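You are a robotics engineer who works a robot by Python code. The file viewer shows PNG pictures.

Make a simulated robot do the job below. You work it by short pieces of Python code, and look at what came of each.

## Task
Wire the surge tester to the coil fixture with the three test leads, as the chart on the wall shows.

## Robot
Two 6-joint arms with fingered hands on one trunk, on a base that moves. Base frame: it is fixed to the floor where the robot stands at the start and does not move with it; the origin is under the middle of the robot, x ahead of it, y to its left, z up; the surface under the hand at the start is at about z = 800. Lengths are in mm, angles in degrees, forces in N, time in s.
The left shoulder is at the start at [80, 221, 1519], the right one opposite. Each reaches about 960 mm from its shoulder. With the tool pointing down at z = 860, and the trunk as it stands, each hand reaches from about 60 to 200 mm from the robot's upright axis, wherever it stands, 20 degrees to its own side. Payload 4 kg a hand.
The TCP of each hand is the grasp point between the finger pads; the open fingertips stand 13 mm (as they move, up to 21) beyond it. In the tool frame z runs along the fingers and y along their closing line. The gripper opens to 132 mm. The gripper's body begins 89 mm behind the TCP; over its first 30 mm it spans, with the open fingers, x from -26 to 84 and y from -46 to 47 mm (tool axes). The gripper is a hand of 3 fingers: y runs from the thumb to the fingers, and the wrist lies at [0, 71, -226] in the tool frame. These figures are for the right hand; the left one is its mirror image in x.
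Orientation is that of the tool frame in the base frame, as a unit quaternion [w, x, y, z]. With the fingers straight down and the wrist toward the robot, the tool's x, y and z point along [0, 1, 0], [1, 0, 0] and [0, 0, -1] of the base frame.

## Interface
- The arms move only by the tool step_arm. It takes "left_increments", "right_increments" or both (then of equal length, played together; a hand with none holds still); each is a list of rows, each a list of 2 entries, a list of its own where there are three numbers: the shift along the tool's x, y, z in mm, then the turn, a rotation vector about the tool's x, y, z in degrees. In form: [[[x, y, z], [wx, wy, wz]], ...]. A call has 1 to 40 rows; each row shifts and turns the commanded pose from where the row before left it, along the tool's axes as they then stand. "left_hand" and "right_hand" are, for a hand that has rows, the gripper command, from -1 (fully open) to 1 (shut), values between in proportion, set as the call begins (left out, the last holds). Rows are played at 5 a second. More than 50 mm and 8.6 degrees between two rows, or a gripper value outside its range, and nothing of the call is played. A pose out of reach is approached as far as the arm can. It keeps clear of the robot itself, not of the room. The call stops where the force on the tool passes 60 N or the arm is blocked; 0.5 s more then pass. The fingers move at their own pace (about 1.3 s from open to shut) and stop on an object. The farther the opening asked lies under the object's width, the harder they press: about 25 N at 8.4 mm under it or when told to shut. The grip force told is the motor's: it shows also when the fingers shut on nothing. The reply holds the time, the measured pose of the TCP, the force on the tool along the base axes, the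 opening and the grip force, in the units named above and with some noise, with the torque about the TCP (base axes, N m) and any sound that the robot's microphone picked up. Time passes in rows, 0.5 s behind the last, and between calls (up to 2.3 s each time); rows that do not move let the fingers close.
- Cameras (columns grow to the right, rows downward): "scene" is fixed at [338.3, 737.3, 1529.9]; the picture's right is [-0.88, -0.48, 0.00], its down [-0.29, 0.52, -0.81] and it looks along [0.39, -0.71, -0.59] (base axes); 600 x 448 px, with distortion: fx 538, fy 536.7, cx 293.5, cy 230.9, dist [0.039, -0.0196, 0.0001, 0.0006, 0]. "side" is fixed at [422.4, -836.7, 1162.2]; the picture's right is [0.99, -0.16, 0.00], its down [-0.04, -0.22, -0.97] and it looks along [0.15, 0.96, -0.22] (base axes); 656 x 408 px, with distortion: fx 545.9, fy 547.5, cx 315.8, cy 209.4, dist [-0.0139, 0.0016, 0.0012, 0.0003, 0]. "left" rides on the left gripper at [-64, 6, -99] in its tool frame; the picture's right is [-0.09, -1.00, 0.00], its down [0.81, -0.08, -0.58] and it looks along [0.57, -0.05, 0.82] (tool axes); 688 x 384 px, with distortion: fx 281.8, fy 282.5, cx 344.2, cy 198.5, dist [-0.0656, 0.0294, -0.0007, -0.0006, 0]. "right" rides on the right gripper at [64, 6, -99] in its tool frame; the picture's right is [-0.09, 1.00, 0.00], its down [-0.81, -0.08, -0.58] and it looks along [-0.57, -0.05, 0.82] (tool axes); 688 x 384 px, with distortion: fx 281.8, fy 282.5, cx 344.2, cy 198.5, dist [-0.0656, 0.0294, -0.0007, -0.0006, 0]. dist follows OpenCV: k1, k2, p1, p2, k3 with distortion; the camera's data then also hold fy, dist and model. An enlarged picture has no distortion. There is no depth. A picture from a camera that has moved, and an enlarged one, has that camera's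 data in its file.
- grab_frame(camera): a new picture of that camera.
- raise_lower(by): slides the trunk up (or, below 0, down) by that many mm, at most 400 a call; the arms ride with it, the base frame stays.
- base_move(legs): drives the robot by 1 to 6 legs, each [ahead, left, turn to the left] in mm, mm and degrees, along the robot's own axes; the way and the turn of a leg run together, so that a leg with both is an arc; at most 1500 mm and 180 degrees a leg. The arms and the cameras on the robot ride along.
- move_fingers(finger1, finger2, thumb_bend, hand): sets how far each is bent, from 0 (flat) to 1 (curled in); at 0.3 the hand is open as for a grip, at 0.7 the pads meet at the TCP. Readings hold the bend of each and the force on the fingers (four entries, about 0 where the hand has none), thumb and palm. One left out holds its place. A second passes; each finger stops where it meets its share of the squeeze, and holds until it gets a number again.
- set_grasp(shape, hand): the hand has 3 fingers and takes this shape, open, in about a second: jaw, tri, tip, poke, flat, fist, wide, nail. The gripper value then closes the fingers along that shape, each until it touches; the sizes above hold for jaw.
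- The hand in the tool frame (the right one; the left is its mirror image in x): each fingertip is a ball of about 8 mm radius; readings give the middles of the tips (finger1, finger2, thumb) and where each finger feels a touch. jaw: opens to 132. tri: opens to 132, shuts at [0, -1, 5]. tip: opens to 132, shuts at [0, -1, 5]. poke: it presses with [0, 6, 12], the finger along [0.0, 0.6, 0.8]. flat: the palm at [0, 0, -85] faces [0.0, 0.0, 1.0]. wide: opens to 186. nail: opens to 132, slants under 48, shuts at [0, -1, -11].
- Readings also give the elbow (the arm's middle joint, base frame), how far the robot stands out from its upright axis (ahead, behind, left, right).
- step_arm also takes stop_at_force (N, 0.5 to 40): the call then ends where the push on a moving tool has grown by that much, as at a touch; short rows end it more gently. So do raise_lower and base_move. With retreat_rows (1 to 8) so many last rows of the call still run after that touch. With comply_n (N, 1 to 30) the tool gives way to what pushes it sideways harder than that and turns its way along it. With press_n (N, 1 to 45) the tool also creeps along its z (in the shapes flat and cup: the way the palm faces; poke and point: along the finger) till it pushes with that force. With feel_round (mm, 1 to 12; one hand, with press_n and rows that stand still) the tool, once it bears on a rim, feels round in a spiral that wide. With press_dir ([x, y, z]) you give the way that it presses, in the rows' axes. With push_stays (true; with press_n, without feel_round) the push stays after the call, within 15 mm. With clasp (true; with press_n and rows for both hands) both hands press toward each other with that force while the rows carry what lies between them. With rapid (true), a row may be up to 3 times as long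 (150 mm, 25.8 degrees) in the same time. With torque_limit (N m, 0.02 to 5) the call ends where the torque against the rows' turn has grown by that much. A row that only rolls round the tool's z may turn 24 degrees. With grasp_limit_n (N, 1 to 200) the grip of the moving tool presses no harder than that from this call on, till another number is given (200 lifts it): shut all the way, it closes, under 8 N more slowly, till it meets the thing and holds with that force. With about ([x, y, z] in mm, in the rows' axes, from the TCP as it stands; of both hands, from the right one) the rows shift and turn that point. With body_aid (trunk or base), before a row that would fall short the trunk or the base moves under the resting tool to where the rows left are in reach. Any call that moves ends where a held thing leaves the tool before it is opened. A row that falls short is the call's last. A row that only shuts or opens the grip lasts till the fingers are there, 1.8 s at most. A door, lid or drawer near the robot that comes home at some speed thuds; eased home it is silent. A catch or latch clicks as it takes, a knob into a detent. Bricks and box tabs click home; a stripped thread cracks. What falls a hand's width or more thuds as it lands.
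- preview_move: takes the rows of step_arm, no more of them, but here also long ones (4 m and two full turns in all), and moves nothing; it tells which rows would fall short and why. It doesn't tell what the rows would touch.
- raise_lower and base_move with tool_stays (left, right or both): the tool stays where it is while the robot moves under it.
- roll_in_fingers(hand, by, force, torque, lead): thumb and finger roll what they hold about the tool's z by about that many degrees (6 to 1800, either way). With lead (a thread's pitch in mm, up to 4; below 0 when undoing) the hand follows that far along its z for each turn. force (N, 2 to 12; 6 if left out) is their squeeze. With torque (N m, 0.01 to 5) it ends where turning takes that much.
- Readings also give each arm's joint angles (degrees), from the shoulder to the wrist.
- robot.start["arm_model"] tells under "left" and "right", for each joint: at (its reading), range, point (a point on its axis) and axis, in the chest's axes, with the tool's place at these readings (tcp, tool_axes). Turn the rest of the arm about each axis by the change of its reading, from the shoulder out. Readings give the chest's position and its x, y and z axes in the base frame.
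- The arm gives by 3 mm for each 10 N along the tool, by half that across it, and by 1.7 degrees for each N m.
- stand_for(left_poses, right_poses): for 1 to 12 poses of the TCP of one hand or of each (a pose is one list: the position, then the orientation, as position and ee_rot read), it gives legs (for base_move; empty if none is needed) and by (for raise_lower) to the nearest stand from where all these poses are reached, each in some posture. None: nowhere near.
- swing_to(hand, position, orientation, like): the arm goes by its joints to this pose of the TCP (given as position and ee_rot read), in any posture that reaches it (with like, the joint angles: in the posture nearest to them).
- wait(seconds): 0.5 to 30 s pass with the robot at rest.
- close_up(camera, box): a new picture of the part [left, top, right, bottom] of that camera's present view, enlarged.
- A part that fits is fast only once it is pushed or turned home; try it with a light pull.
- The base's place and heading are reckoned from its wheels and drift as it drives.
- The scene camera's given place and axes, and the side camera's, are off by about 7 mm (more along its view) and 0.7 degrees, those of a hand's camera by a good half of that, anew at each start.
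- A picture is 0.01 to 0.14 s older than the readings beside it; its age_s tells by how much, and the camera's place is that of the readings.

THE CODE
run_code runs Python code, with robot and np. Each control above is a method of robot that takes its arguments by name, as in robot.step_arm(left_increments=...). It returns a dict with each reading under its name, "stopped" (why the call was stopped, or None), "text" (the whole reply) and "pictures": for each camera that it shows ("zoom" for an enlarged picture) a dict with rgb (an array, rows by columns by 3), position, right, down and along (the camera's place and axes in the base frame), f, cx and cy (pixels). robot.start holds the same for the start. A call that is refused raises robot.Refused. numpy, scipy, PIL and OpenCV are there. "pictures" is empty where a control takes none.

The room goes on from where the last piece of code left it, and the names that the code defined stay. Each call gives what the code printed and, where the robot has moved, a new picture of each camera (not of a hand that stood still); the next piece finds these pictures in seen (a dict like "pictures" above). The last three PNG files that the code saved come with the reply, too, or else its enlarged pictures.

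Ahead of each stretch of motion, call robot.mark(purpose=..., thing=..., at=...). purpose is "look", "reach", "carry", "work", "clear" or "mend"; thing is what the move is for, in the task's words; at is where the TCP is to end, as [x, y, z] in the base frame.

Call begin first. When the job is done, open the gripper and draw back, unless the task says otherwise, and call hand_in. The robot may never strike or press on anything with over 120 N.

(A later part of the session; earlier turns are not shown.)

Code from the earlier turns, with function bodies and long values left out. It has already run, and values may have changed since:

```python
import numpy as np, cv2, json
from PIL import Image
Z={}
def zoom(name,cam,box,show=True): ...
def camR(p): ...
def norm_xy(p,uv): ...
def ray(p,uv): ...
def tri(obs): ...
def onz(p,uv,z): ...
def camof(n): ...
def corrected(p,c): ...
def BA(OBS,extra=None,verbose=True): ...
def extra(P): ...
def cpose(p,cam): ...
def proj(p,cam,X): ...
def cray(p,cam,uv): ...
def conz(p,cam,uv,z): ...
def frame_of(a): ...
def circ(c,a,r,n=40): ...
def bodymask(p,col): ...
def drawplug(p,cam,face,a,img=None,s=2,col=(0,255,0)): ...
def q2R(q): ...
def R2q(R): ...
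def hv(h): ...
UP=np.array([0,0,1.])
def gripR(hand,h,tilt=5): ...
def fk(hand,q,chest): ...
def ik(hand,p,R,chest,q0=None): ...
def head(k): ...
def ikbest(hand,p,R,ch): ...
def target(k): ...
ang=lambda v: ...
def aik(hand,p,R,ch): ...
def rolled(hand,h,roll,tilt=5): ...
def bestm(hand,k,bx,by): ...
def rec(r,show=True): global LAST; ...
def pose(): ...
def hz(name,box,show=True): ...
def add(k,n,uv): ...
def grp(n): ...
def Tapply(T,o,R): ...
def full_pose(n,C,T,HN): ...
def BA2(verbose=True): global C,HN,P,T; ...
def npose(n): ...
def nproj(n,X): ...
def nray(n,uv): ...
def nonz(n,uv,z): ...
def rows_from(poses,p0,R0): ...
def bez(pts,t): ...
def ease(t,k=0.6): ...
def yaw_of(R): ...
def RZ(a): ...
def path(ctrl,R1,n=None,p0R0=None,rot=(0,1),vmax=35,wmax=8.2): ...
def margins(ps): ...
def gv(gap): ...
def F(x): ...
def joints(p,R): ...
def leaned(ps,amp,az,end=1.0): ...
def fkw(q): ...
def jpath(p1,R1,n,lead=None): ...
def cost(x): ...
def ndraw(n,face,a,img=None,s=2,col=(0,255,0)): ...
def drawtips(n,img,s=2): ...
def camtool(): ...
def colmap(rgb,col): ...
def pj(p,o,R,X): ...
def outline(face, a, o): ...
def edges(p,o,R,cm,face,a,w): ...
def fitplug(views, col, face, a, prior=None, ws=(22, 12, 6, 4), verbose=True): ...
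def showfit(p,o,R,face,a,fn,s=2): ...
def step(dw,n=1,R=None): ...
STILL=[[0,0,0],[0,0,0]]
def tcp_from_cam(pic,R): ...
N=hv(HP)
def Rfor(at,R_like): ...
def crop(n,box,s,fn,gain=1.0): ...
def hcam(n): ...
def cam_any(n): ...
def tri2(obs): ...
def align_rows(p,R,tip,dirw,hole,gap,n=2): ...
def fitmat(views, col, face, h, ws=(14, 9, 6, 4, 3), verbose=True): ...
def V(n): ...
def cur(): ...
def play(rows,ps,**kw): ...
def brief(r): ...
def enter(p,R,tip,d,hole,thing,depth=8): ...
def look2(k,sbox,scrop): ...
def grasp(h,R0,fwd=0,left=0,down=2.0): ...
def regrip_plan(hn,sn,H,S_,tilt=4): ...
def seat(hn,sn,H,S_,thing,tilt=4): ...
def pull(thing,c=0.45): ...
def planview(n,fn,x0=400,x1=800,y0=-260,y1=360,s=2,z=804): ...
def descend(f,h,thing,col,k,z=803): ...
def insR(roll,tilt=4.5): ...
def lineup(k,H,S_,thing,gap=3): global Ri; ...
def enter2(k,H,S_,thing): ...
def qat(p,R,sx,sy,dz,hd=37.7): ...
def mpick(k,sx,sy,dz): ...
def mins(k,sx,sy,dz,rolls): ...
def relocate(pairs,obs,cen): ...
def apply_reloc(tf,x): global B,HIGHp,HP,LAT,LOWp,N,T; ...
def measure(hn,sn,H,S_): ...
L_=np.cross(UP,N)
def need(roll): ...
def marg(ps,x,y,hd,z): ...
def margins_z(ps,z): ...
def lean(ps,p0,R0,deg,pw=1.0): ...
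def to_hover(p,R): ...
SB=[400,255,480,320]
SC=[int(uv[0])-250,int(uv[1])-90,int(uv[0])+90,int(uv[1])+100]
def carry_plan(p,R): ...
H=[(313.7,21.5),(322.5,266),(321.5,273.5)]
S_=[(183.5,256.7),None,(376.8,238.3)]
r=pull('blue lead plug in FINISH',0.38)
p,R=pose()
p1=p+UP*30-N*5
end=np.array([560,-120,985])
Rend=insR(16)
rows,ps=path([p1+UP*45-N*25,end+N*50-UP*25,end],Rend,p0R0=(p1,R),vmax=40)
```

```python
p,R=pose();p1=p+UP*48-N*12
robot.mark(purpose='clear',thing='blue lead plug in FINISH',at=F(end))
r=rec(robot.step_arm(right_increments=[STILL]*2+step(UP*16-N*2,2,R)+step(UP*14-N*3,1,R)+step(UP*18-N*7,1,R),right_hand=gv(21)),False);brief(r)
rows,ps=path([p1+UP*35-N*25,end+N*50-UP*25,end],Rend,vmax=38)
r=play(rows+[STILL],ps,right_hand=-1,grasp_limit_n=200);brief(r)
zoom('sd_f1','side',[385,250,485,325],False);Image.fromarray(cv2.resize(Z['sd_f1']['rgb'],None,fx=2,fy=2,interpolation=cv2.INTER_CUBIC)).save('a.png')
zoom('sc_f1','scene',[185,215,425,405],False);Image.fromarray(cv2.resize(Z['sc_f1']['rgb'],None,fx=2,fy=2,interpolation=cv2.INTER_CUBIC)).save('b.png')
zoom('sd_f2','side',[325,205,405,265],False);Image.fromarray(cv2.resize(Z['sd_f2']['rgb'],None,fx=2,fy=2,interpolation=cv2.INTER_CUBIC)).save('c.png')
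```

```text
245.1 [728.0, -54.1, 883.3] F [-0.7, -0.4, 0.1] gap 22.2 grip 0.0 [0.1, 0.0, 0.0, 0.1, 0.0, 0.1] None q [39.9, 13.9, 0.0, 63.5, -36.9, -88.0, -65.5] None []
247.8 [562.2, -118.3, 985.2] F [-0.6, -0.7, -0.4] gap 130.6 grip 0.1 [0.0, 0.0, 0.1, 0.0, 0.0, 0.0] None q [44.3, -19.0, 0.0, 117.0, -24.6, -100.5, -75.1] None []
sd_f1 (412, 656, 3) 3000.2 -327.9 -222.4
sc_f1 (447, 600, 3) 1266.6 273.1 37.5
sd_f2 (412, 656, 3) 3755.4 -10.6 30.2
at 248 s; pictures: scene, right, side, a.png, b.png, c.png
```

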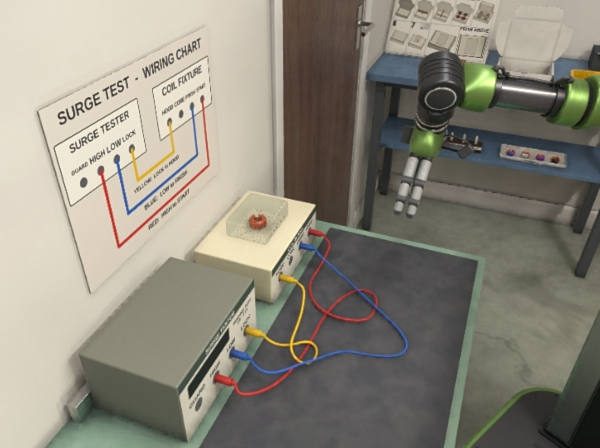

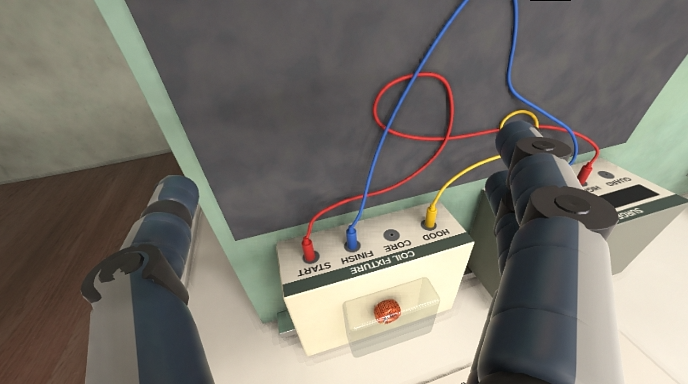

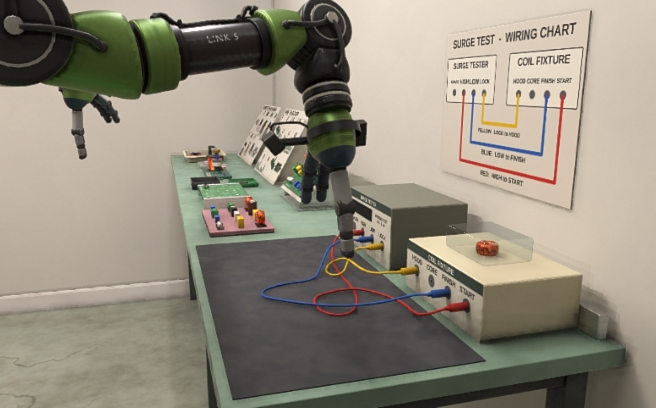

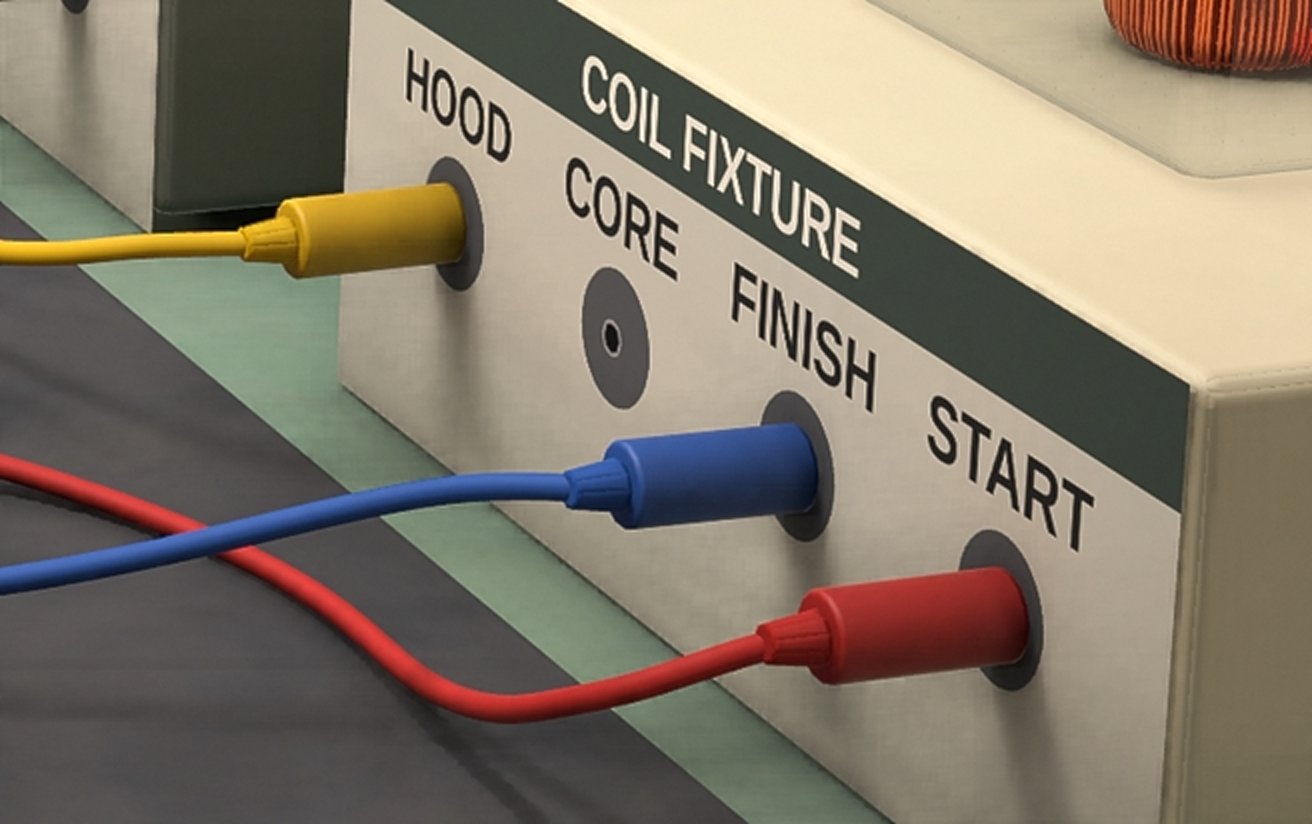

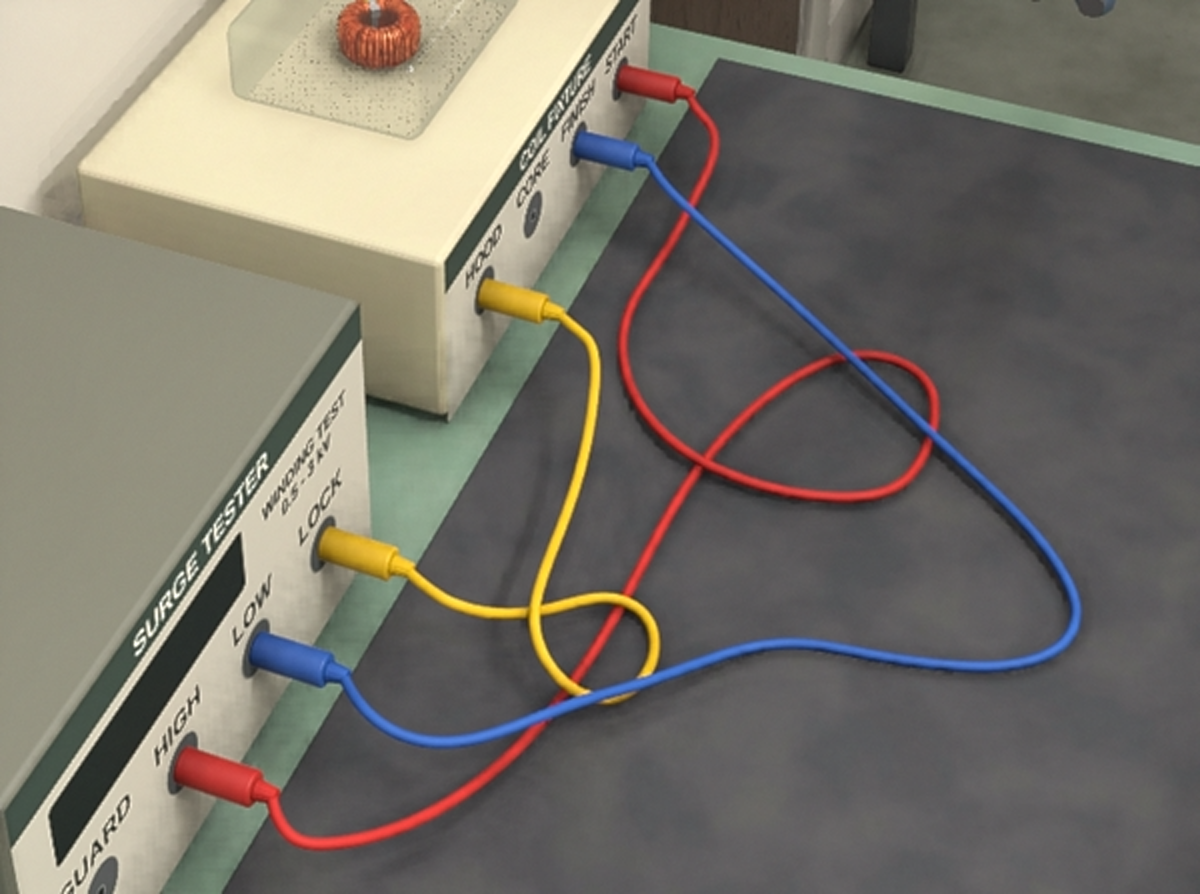

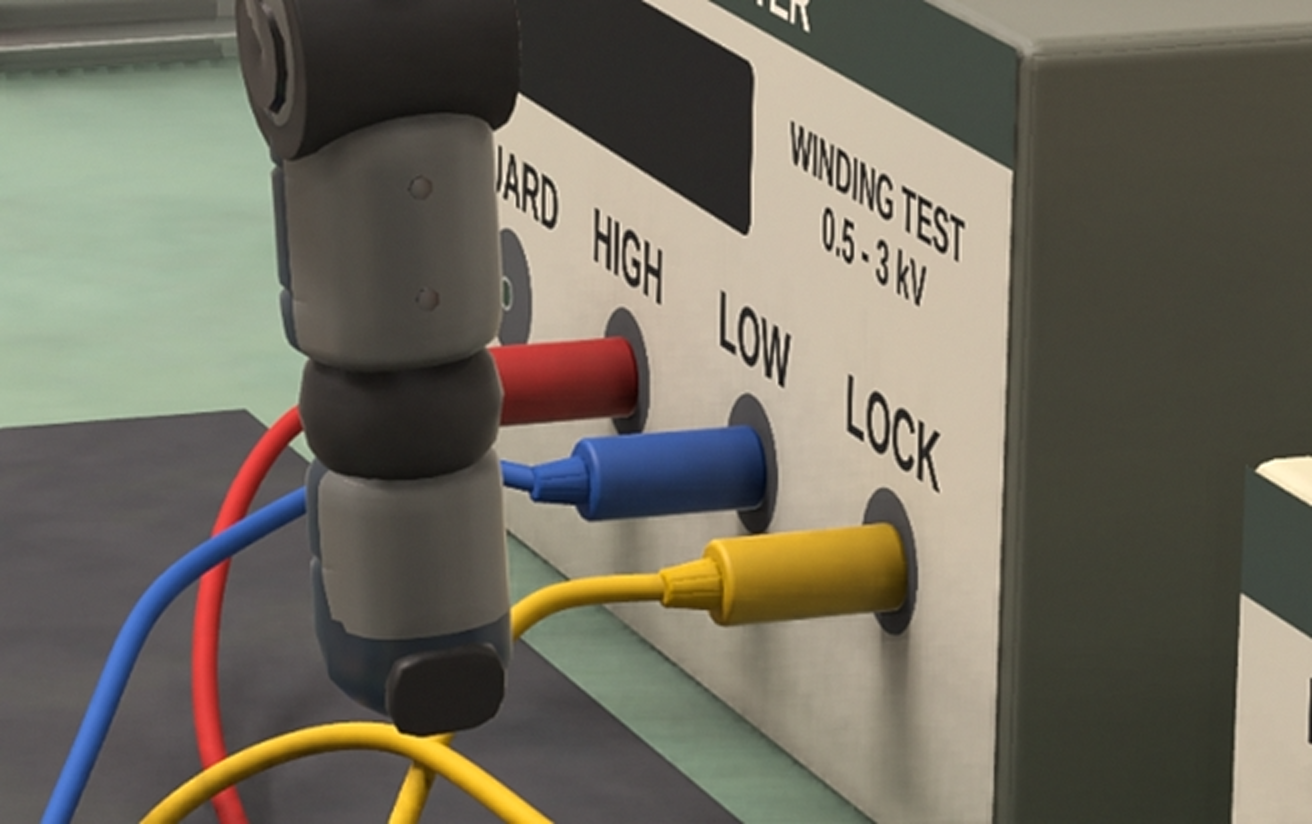

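Request:
hand_in()

```text
Handed in.
```

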